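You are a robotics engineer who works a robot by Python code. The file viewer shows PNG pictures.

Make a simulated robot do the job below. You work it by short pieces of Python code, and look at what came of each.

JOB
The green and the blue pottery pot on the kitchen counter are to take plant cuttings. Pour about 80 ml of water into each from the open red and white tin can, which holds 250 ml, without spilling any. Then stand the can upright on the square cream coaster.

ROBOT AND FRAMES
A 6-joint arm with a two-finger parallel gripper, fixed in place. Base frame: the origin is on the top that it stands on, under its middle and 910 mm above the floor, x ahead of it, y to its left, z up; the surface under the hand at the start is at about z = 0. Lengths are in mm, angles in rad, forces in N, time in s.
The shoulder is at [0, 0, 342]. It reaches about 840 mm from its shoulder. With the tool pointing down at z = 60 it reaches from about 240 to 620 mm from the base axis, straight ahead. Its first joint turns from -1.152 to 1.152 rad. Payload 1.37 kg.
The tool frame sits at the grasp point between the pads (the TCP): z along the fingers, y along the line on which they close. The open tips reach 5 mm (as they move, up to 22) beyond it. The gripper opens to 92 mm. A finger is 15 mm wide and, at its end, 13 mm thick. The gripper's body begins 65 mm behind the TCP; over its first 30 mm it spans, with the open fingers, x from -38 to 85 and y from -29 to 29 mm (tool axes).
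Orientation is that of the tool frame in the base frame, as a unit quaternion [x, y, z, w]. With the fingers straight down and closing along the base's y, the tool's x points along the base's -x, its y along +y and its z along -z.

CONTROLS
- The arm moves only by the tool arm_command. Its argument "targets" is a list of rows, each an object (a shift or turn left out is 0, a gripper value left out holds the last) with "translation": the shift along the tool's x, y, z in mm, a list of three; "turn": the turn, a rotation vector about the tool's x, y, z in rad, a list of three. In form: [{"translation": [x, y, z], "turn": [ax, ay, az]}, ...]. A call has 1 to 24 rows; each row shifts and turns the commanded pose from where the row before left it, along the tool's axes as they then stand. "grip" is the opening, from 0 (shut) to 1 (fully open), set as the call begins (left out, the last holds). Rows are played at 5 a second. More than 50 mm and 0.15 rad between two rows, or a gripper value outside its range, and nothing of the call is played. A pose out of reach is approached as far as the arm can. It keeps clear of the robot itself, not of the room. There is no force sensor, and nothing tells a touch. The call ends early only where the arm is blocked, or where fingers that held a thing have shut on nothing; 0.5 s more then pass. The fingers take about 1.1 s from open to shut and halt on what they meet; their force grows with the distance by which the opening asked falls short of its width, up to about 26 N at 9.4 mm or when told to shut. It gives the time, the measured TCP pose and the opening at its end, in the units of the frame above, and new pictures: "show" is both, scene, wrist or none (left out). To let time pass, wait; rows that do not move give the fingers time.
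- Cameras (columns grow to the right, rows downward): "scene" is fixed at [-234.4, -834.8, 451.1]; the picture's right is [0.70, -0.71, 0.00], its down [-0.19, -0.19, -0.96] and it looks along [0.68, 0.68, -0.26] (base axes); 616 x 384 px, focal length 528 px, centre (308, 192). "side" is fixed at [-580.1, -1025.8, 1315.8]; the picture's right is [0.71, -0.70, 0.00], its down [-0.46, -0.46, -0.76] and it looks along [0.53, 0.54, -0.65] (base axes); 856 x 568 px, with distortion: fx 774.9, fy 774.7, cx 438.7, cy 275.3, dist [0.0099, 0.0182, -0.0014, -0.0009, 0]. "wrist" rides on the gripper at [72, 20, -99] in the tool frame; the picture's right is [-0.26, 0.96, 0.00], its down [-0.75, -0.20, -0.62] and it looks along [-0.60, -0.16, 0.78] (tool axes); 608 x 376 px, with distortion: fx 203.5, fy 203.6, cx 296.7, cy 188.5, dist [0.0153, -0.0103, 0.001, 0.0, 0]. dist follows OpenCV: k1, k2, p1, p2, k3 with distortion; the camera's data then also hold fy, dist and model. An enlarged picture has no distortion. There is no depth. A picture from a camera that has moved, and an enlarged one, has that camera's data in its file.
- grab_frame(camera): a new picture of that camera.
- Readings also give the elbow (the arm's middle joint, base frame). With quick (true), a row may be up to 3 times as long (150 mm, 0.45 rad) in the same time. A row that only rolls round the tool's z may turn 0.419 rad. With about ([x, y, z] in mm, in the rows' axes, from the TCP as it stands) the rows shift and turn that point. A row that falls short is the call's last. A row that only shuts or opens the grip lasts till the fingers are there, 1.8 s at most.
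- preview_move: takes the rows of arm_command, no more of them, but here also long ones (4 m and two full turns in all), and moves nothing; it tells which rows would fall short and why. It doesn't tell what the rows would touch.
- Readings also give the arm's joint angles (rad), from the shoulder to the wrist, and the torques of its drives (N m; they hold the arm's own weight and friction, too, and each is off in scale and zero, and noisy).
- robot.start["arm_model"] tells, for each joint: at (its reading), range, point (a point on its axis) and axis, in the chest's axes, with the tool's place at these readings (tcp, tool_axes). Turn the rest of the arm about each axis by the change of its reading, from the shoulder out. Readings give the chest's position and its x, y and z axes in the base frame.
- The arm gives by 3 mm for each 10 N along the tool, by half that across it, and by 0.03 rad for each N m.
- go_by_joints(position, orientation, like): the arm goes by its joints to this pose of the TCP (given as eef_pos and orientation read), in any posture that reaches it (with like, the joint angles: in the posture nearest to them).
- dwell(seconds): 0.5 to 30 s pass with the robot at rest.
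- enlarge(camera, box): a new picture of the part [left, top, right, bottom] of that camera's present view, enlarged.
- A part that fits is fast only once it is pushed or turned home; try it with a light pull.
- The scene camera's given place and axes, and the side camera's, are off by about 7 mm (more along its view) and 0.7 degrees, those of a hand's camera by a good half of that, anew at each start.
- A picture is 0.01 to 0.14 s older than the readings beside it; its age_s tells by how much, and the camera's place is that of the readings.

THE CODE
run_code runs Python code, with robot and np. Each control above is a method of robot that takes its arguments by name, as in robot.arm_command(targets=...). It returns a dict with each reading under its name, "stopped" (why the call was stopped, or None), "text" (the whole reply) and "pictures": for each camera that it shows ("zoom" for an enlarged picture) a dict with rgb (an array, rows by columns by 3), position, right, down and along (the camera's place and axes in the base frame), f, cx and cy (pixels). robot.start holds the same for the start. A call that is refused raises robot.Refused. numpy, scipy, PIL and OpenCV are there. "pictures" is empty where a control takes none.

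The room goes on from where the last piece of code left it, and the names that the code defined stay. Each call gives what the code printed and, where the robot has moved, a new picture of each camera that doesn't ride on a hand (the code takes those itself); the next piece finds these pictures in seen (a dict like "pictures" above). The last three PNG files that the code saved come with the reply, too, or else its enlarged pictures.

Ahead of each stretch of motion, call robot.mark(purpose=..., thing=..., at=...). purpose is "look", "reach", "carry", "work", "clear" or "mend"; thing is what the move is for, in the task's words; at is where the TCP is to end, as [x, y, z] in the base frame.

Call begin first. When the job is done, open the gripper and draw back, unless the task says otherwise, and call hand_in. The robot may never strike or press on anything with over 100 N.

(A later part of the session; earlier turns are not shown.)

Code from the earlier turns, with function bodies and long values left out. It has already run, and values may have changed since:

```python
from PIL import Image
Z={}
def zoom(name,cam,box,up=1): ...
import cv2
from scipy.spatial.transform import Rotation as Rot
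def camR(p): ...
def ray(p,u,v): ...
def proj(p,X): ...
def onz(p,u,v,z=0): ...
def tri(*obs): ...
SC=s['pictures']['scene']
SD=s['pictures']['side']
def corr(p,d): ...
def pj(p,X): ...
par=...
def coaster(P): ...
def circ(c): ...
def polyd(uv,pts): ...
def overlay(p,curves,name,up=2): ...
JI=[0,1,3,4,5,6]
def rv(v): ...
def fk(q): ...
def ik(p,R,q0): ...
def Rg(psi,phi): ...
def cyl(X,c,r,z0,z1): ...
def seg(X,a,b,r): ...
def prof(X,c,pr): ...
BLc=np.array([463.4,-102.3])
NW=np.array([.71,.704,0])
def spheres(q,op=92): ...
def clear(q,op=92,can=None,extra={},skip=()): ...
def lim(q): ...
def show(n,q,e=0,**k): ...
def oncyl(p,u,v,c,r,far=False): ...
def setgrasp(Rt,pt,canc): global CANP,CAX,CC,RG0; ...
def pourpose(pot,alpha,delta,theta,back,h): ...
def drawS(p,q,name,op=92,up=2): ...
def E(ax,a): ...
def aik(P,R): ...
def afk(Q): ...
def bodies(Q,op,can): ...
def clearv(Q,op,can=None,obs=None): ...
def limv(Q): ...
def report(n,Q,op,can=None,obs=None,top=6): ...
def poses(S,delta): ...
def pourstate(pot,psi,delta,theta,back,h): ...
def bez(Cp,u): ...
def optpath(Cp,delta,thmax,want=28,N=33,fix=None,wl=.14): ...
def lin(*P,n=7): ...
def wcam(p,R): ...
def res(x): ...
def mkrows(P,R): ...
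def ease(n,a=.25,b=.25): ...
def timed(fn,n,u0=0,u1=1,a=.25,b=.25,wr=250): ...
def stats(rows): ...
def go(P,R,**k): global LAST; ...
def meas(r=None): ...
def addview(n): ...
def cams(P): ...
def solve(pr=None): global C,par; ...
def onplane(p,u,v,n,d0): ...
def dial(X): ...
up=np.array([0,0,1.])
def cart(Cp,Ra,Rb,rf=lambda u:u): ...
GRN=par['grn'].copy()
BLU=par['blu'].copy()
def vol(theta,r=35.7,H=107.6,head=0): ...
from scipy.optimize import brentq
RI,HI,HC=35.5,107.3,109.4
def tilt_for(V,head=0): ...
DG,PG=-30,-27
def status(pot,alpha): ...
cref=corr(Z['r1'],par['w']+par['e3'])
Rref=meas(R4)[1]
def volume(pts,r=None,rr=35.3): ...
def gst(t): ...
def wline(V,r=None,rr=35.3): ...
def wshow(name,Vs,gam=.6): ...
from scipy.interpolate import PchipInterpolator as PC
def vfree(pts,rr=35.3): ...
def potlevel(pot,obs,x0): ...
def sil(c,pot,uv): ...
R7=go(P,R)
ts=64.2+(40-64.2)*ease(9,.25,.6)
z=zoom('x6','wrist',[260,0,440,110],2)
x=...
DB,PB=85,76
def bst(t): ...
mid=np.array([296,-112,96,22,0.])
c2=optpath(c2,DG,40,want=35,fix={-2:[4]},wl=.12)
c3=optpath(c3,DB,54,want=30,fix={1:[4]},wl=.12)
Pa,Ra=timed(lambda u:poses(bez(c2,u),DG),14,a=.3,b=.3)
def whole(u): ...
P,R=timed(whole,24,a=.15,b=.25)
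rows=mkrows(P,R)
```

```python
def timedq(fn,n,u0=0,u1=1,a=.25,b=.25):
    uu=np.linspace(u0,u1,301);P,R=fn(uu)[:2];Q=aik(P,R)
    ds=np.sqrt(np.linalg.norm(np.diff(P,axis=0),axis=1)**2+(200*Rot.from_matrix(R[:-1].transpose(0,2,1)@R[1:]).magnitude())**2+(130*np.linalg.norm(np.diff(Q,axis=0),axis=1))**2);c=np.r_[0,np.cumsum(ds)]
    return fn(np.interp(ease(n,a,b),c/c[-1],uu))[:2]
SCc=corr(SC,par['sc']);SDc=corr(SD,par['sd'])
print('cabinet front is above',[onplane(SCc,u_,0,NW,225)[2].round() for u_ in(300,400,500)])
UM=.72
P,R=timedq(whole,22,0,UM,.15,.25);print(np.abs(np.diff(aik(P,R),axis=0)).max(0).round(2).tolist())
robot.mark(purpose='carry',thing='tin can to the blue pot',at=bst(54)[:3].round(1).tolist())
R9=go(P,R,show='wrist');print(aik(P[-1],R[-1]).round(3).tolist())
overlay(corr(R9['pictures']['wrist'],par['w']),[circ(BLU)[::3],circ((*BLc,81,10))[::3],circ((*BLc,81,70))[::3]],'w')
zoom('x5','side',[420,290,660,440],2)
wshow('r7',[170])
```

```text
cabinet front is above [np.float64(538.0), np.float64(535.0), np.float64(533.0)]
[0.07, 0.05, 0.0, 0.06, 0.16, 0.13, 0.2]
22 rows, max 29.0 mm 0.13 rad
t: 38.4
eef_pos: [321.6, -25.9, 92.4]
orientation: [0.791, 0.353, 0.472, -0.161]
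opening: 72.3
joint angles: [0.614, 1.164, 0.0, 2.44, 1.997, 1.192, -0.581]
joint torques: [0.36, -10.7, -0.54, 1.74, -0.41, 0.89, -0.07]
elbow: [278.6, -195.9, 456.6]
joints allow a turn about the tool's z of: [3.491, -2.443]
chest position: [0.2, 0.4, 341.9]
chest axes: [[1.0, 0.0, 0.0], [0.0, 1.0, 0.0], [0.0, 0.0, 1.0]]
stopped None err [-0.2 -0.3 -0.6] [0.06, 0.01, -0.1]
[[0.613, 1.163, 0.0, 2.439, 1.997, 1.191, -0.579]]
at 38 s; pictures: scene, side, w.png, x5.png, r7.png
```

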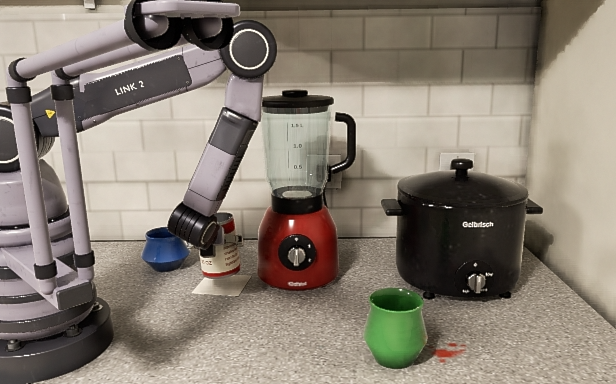

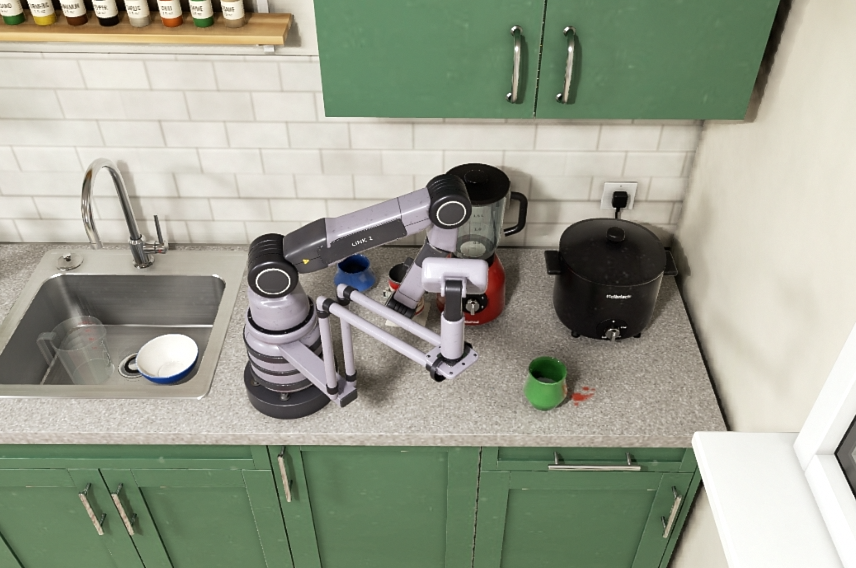

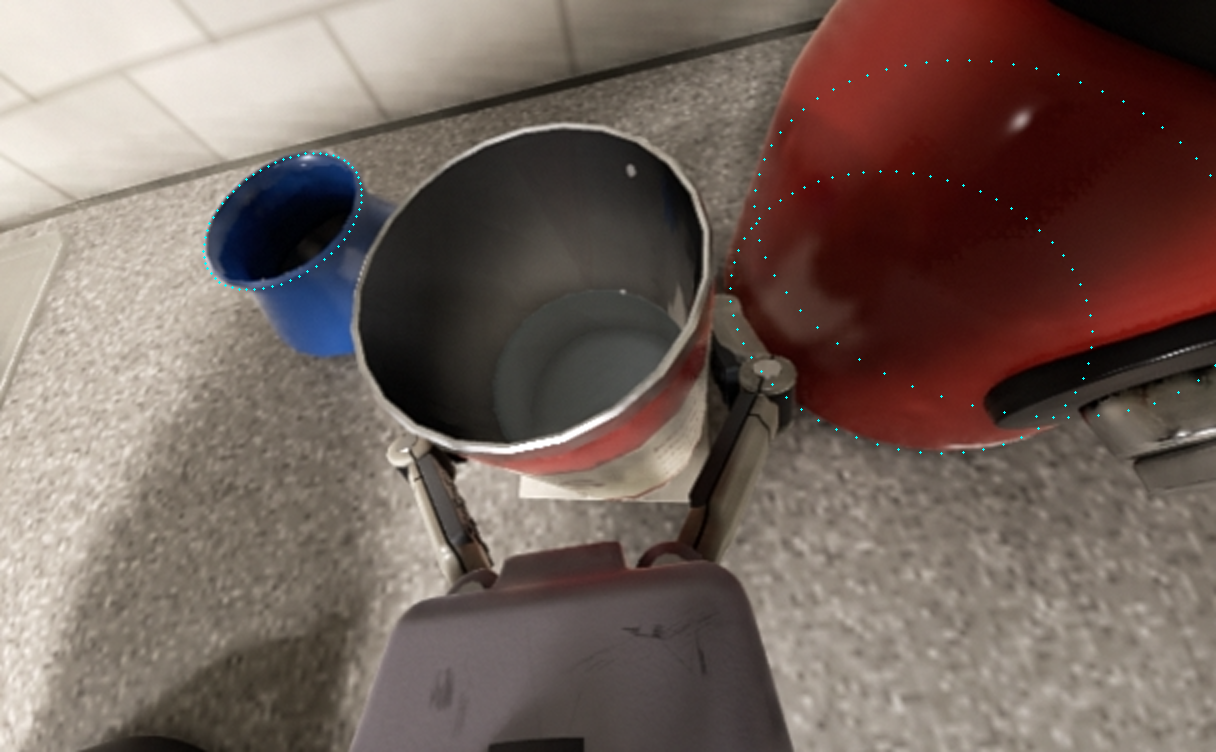

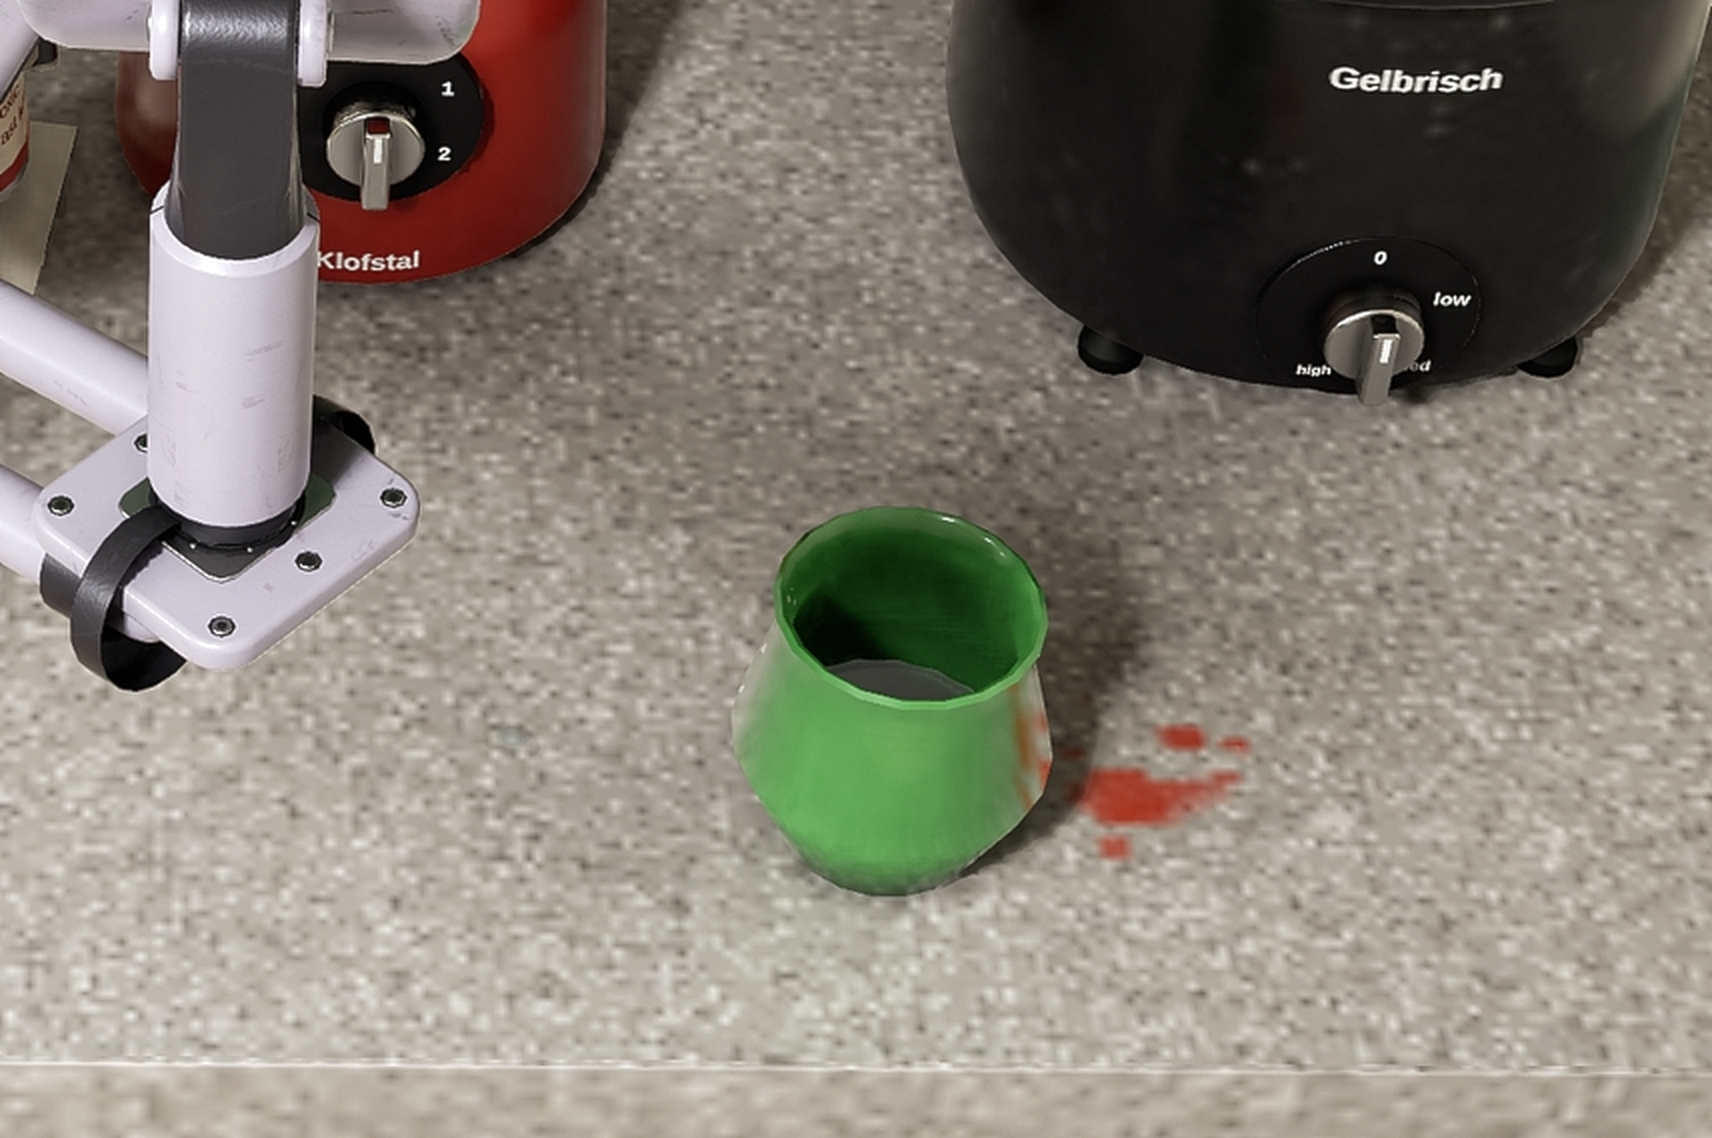

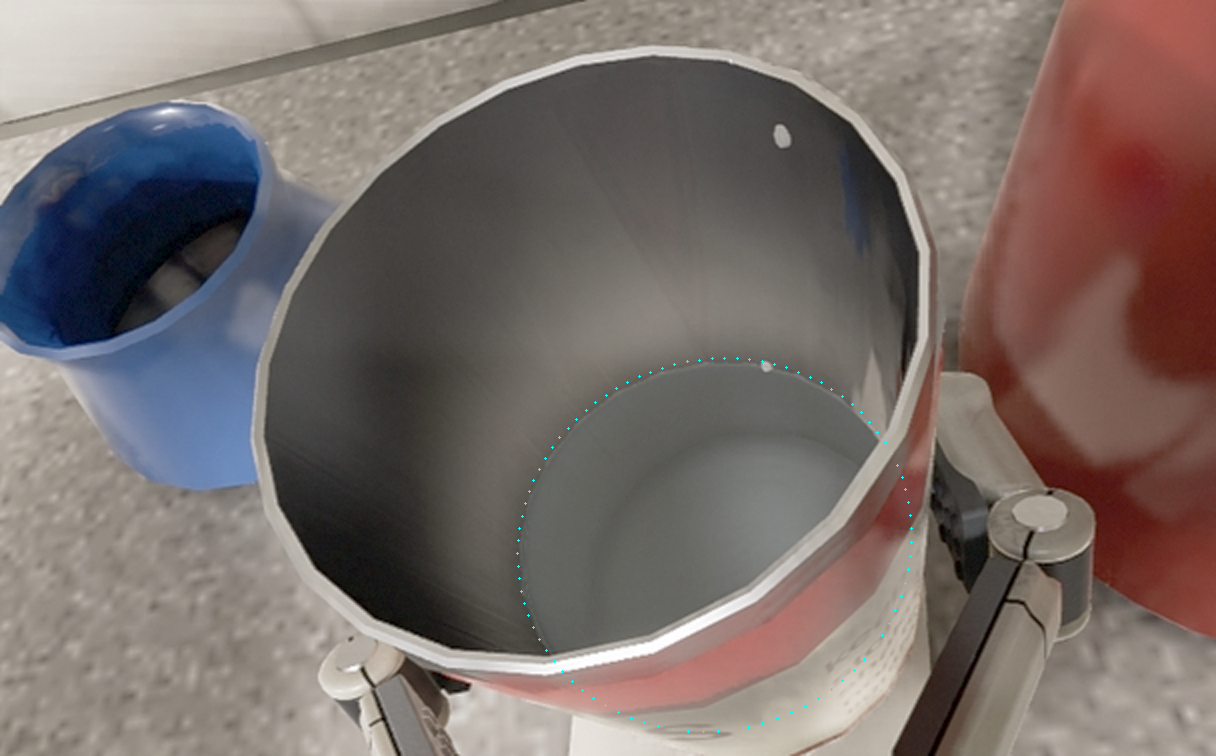

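```python
volume([(545,645),(522,580),(523,520),(545,465),(590,412),(650,376),(720,362),(790,371),(850,405)])
zoom('a3','scene',[120,0,400,175]);drawS(corr(Z['a3'],par['sc']),np.array(R9['joint angles']),'a3',op=74)
im=np.array(Image.open('a3.png'));c=corr(Z['a3'],par['sc'])
for q in proj(c,circ((*BLc,73,365))[::3])*2:cv2.circle(im,(int(q[0]),int(q[1])),1,(255,255,0),-1)
Image.fromarray(im).save('a3.png')
P,R=timedq(whole,17,UM,1,.25,.45);rows=mkrows(P,R);stats(rows);print(robot.preview_move(targets=rows)['text'])
```

```text
levels [-62.4 -62.3 -61.8 -62.2 -62.4 -62.3 -62.5 -62.  -62.2] head -62.23 tilt 4.76 V 165.9 free-fit tilt 4.8
17 rows, max 13.3 mm 0.093 rad
every row is in reach
at 38 s; pictures: scene, side, a3.png
```

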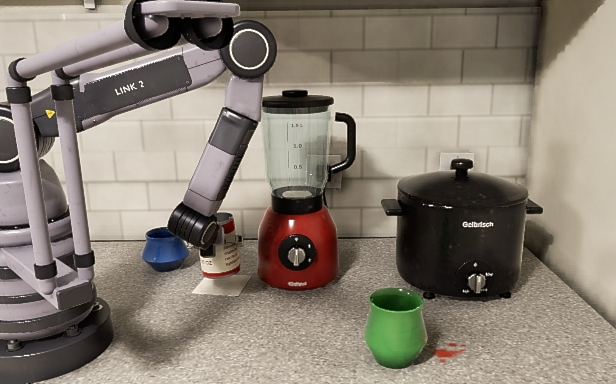

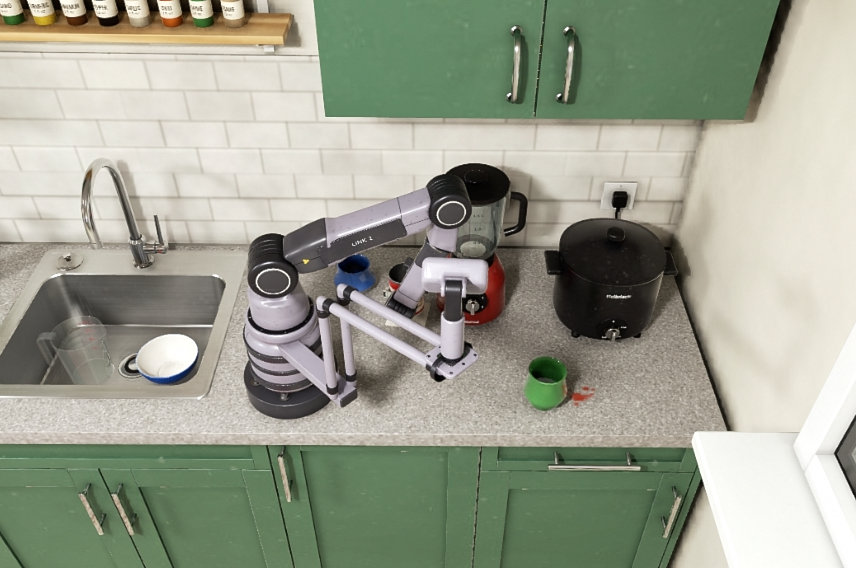

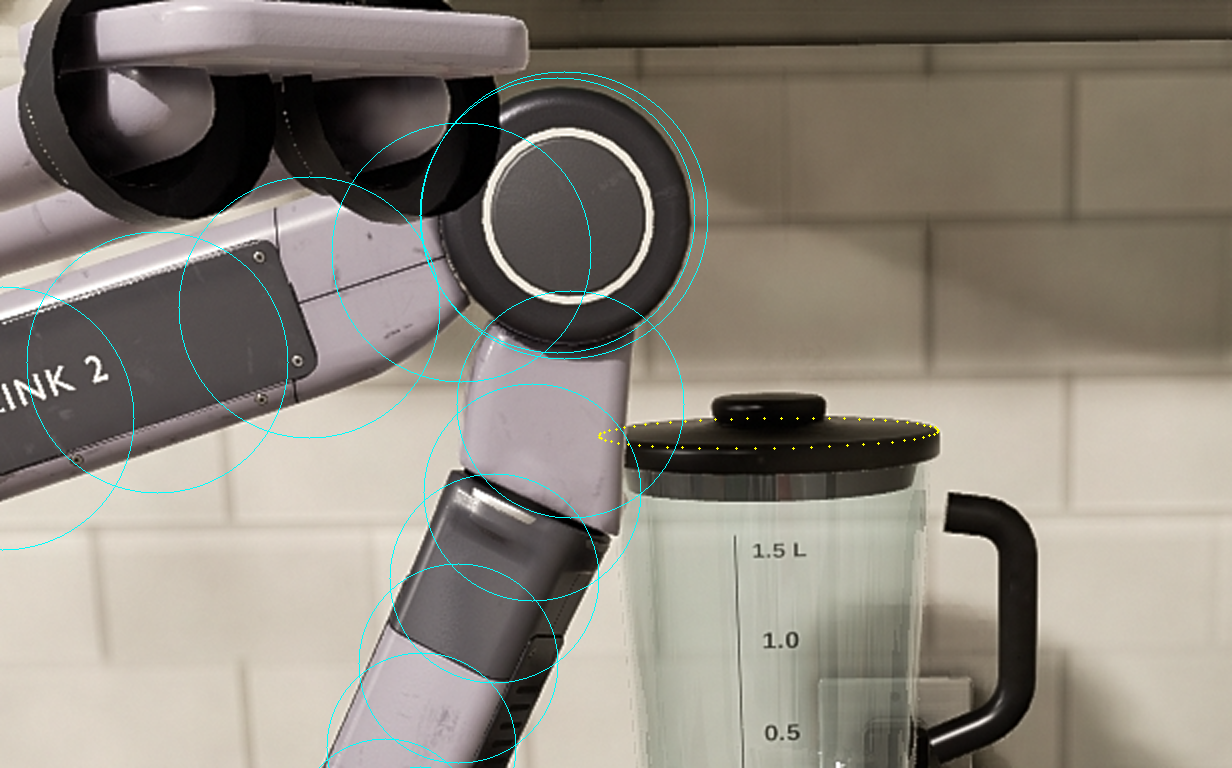

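```python
robot.mark(purpose='carry',thing='tin can to the blue pot',at=P[-1].round(1).tolist())
R10=go(P,R,show='wrist');status(BLU,PB+DB)
overlay(corr(R10['pictures']['wrist'],par['w']),[circ(BLU)[::3]],'w')
zoom('x2','scene',[120,170,290,285],2)
wshow('r8',[170])
```

```text
17 rows, max 13.3 mm 0.093 rad
t: 42.1
eef_pos: [388.6, 116.8, 113.2]
orientation: [0.484, 0.666, 0.565, 0.053]
opening: 72.3
joint angles: [0.072, 1.162, 0.0, 2.342, 2.293, 1.436, -1.325]
joint torques: [0.01, -11.87, -0.26, 1.18, -0.15, 1.11, -0.12]
elbow: [339.2, -26.4, 455.8]
joints allow a turn about the tool's z of: [4.189, -1.571]
chest position: [0.2, 0.4, 341.9]
chest axes: [[1.0, 0.0, 0.0], [0.0, 1.0, 0.0], [0.0, 0.0, 1.0]]
stopped None err [-0.6  0.3 -0.7] [-0.0, -0.05, 0.06]
tilt 54.05 az 161.1 lip fwd -25.8 lat 0.0 h 36.9 cap 231.0
at 43 s; pictures: scene, side, w.png, x2.png, r8.png
```

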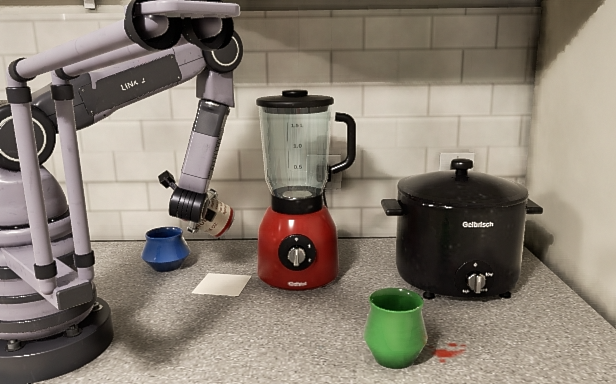

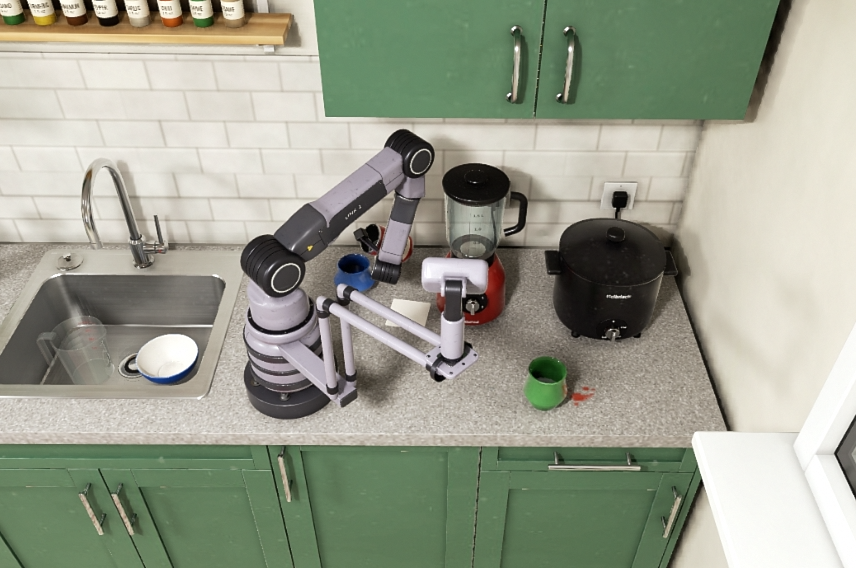

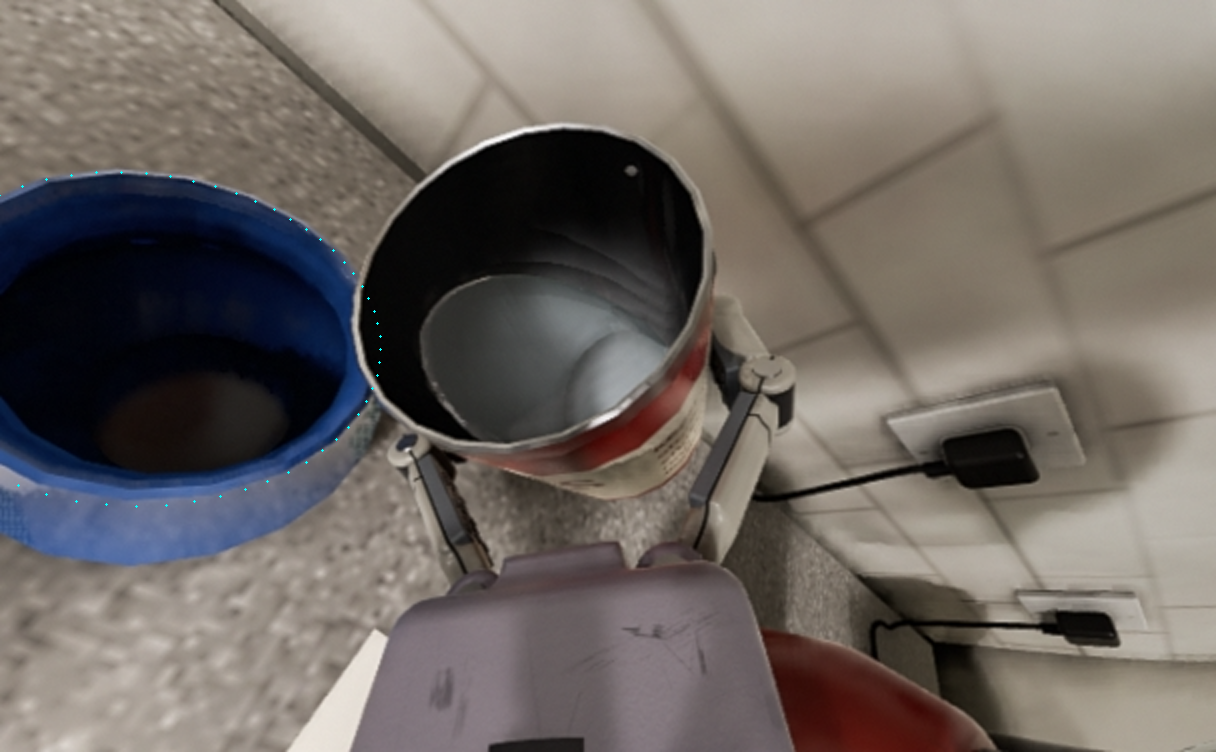

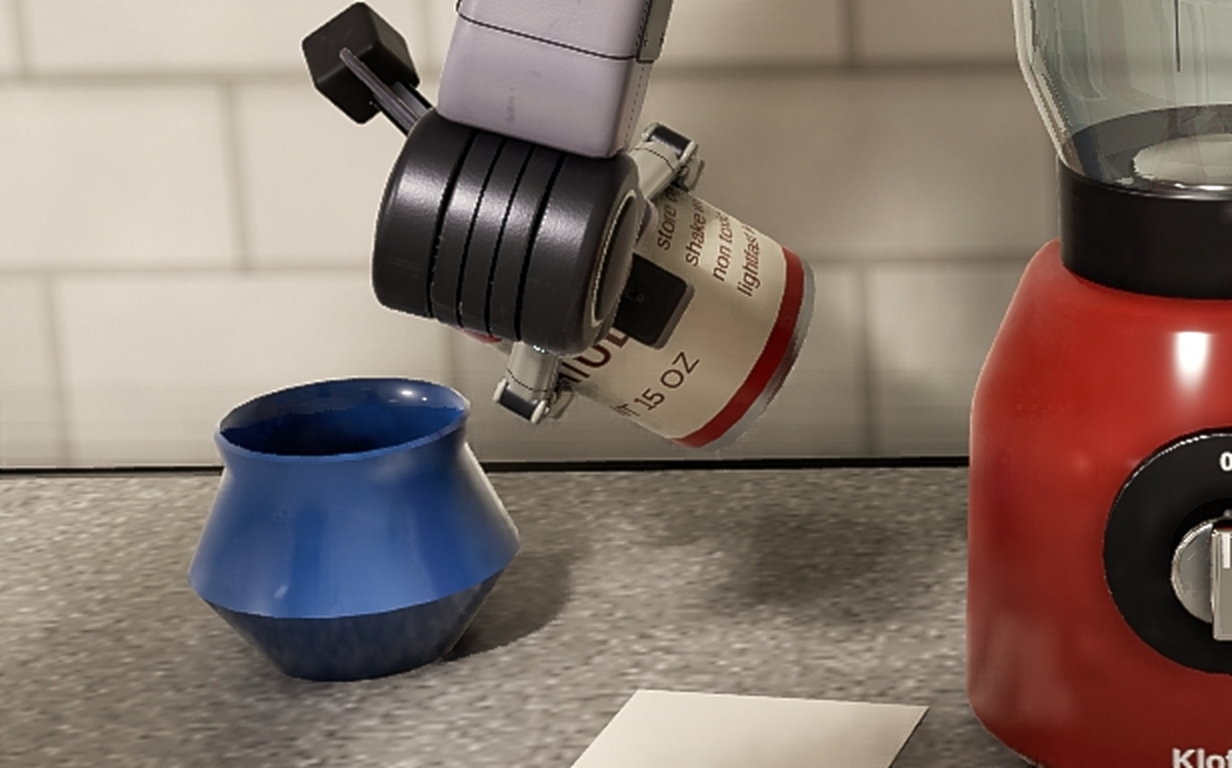

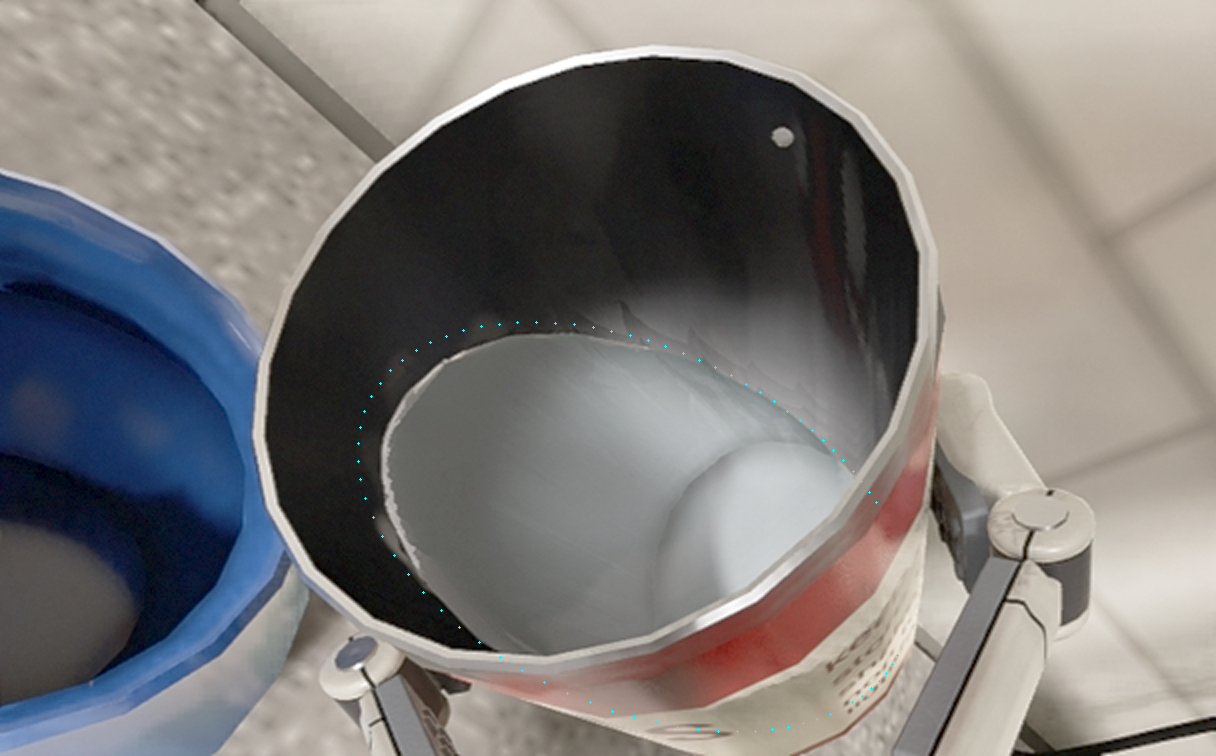

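```python
HEAD=brentq(lambda h:vol(64.08,RI,HI,h)-169.5,0,6);print(HEAD,tilt_for(89.5,HEAD))
TB=74.0
ts=PC([0,1,3,6,10,14,16,24],[54,54.7,58.6,64,69,73.2,TB,TB])(np.arange(1,25))
P,R=poses(np.array([bst(t) for t in ts]),DB);P=P+[0,0,.7];report('pourB',aik(P,R),74,CANP)
robot.mark(purpose='work',thing='pour water into the blue pot',at=P[-1].round(1).tolist())
R11=go(P,R,show='wrist');status(BLU,PB+DB)
Image.fromarray((255*(R11['pictures']['wrist']['rgb']/255.)**.7).astype(np.uint8)).resize((1216,752),Image.LANCZOS).save('w.png')
zoom('x2','scene',[120,170,290,285],2)
z=zoom('x6','wrist',[0,80,330,285],2);Image.fromarray((255*(z['rgb']/255.)**.6).astype(np.uint8)).resize((1216,756),Image.LANCZOS).save('x6.png')
```

```text
2.8044864411939328 74.30474481207746
pourB lim [1.05, 0.82, 0.15, 0.5, 0.28, 1.27] [(7, 'blue', 'finger', 5), (19, 'blue', 'can', 4), (24, 'cab', 'elbow', 0), (37, 'blender', 'fore', 0), (41, 'blender', 'elbow', 15), (42, 'cab', 'upper', 0)]
24 rows, max 3.4 mm 0.038 rad
t: 47.7
eef_pos: [373.7, 121.0, 127.2]
orientation: [0.382, 0.678, 0.598, 0.19]
opening: 72.3
joint angles: [0.031, 1.248, 0.0, 2.419, 2.368, 1.738, -1.731]
joint torques: [0.11, -11.87, -0.62, 1.61, -0.28, 0.96, -0.09]
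elbow: [348.4, -8.3, 425.1]
joints allow a turn about the tool's z of: [4.712, -1.222]
chest position: [0.2, 0.4, 341.9]
chest axes: [[1.0, 0.0, 0.0], [0.0, 1.0, 0.0], [0.0, 0.0, 1.0]]
stopped None err [-0.2 -0.8 -0.3] [0.01, -0.07, -0.15]
tilt 74.06 az 160.9 lip fwd -13.8 lat 0.7 h 29.2 cap 73.7
at 49 s; pictures: scene, side, w.png, x2.png, x6.png
```

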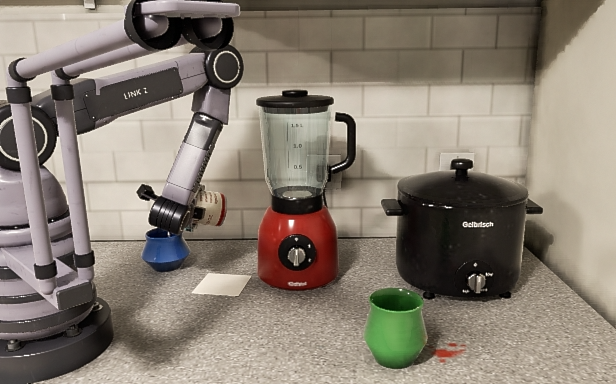

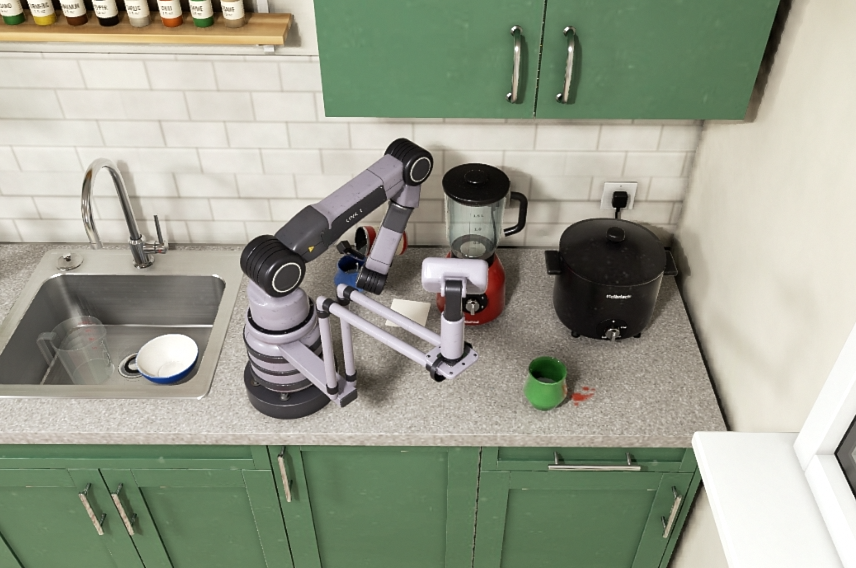

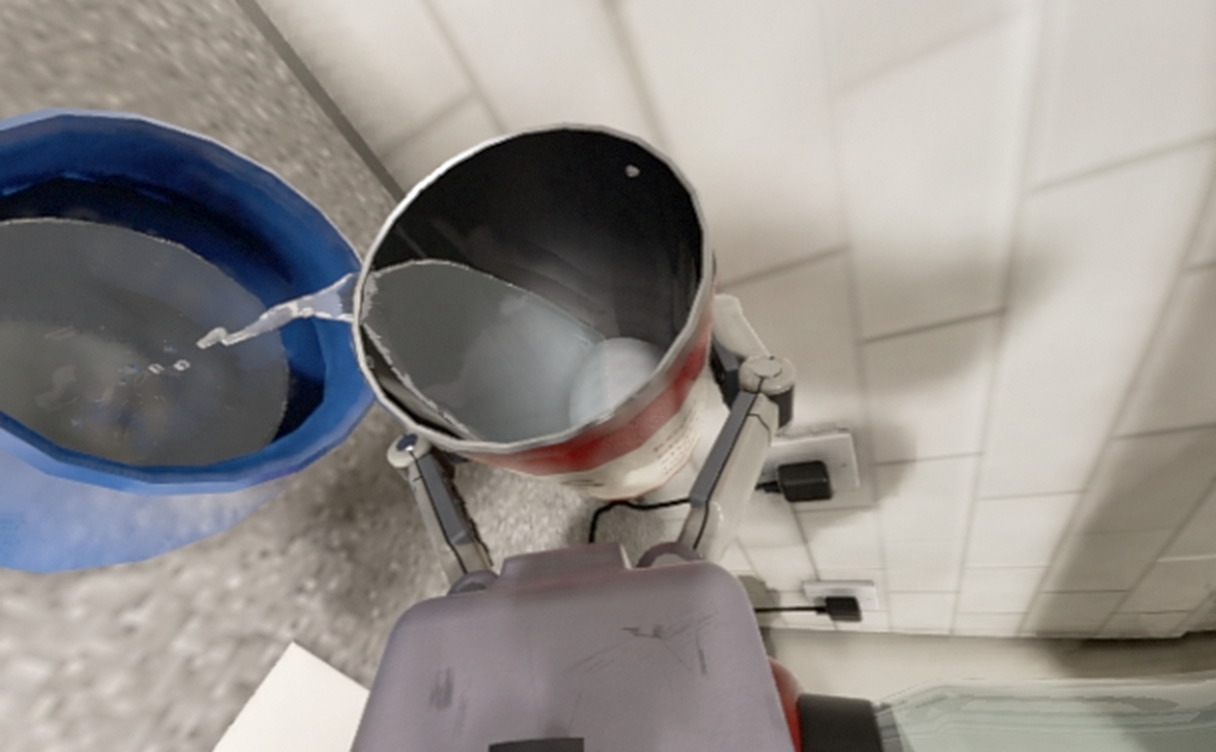

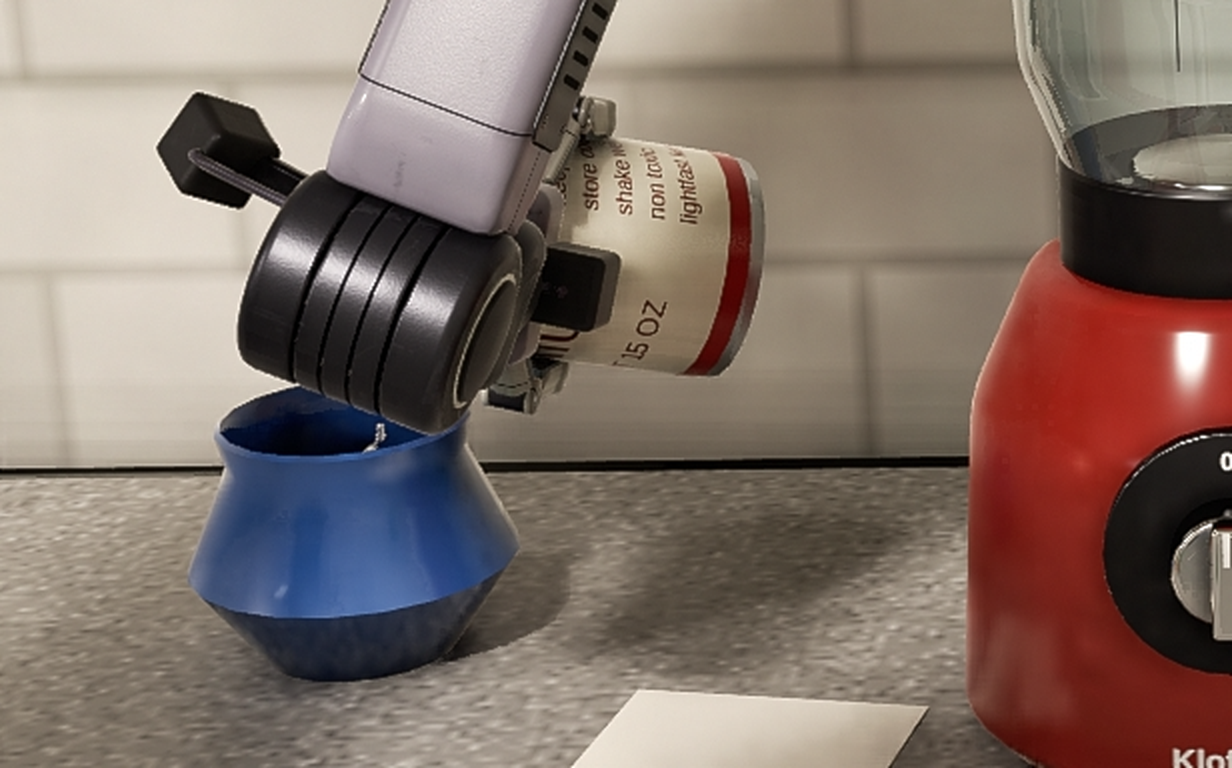

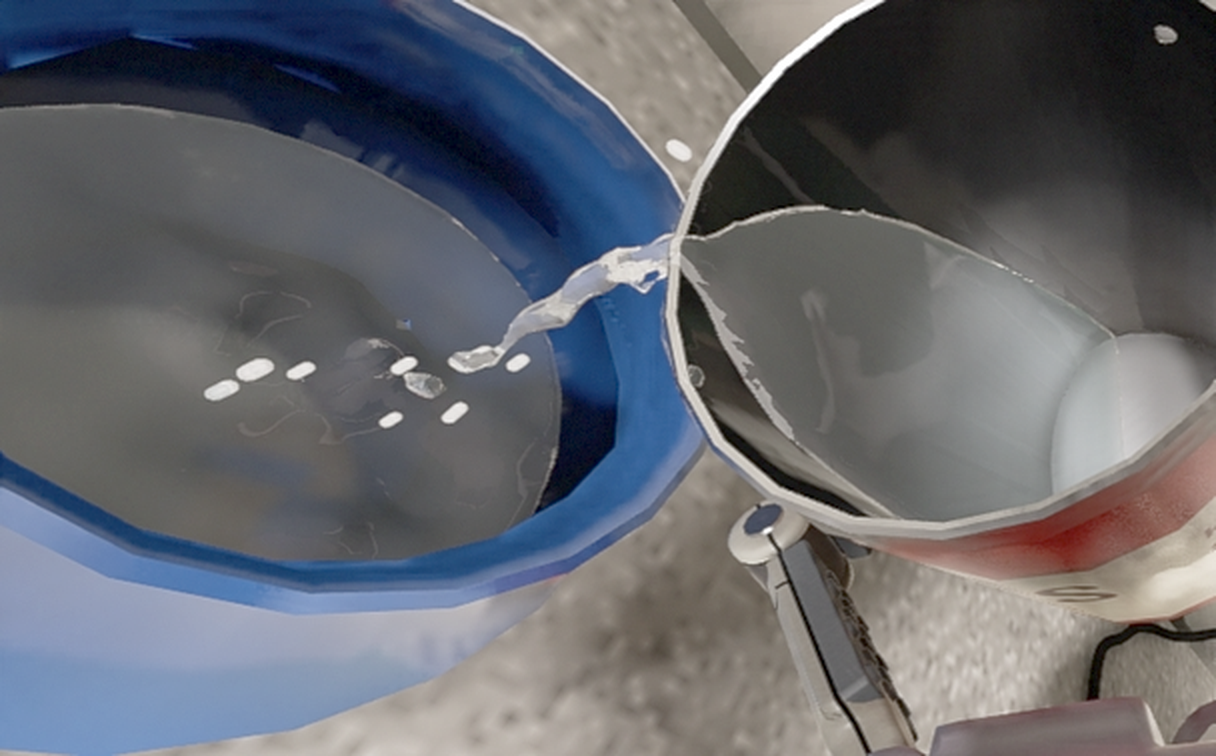

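```python
wshow('r9',[90])
c6=dict(cref);c6.update({k:Z['x6'][k] for k in('f','cx','cy')})
def floorlevel(c,pts):
    pm,Rm=meas();g=Rref@Rm.T@up;t=np.arccos(g[2]);X=np.array([onz(c,u/2,v/2,HC-HI) for u,v in pts]);hh=X@g-(HC*g[2]-RI*np.sin(t));print('floor line',hh,vol(np.degrees(t),RI,HI,hh.mean()))
floorlevel(c6,[(1117,345),(1120,400),(1122,440)])
cv_=lambda p:tuple(2*pj(cref,sum(ray(c6,p[0]/2,p[1]/2)))[0])
volume([cv_(p) for p in[(1110,333),(1060,297),(1000,266),(930,232),(860,211),(780,211)]])
x=potlevel(BLU,[(corr(Z['x6'],par['w']),[(10,106),(100,104),(220,118),(350,160),(450,218),(520,290),(555,400),(543,490)])],[40,22])
for fl in(3,4,5):
    r0_=x[0]-(x[1]-fl)*.7;print(fl,np.pi/3*(x[1]-fl)*(r0_**2+r0_*x[0]+x[0]**2)/1000)
LAST=R7;floorlevel(cref,[(610,631),(630,636)]);LAST=R11
```

```text
floor line [2.3 2.2 2. ] 87.03323106208443
levels [ 1.4  1.8  1.   1.1  0.7 -0.3] head 0.93 tilt 74.06 V 79.4 free-fit tilt 74.6
pot water r,z [42.6 21.8 -0.3  0.3] [-0.3 -0.   0.6  0.3  0.5  0.3 -2.4  1.1 -0.6  0.7]
3 77.19095708238596
4 74.40351382429388
5 71.48352373495987
floor line [2.5 2. ] 165.53941001844635
at 53 s; pictures: r9.png
```

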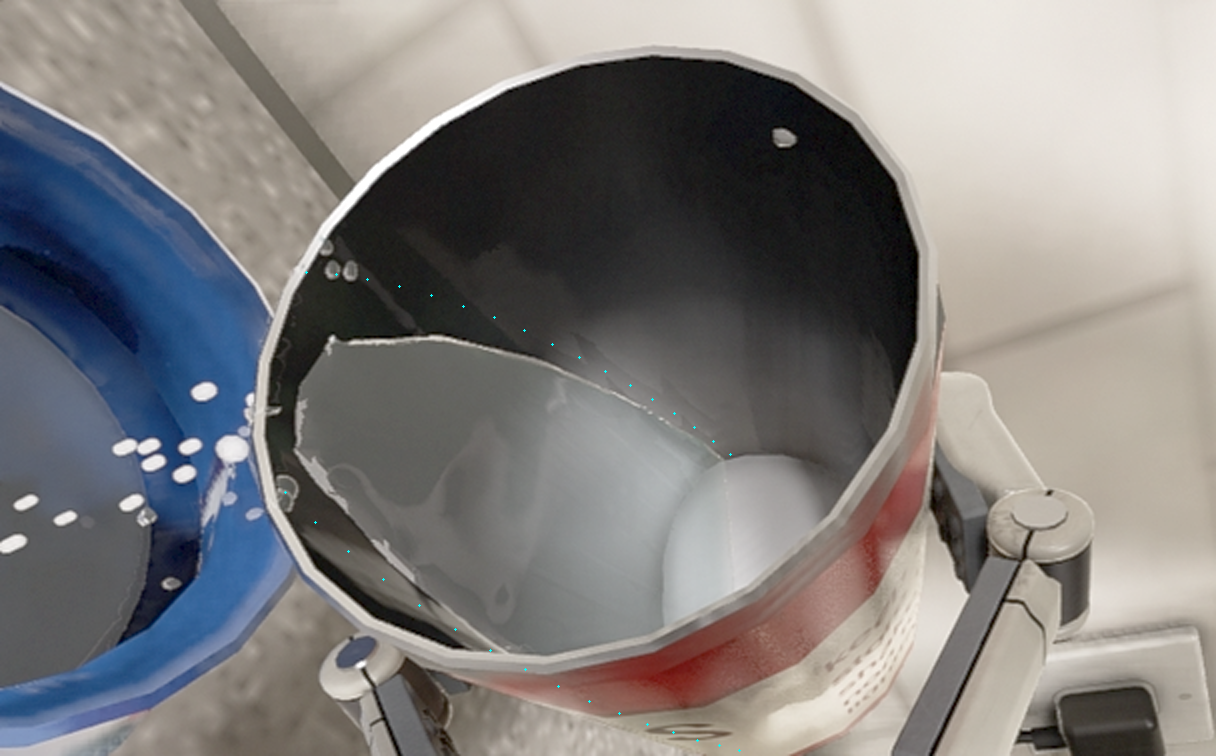

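```python
ts=TB+(54-TB)*ease(8,.25,.6)
P,R=poses(np.array([bst(t) for t in ts]),DB);P=P+[0,0,.7]
robot.mark(purpose='work',thing='end the pour into the blue pot',at=P[-1].round(1).tolist())
R12=go(P,R);status(BLU,PB+DB)
zoom('x2','scene',[120,190,270,290],2)
z=zoom('x6','wrist',[0,80,330,285],2);Image.fromarray((255*(z['rgb']/255.)**.6).astype(np.uint8)).resize((1216,756),Image.LANCZOS).save('x6.png')
wshow('r10',[90])
```

```text
8 rows, max 5.6 mm 0.07 rad
t: 54.5
eef_pos: [388.9, 117.7, 114.4]
orientation: [0.485, 0.666, 0.564, 0.054]
opening: 72.3
joint angles: [0.068, 1.157, 0.0, 2.347, 2.299, 1.438, -1.323]
joint torques: [0.3, -12.08, -0.5, 1.08, -0.14, 0.87, -0.07]
elbow: [338.7, -23.8, 459.3]
joints allow a turn about the tool's z of: [4.189, -1.571]
chest position: [0.2, 0.4, 341.9]
chest axes: [[1.0, 0.0, 0.0], [0.0, 1.0, 0.0], [0.0, 0.0, 1.0]]
stopped None err [-0.3  1.2 -0.2] [-0.13, -0.01, -0.08]
tilt 54.05 az 160.8 lip fwd -25.8 lat -1.2 h 38.1 cap 231.0
at 55 s; pictures: scene, side, x2.png, x6.png, r10.png
```

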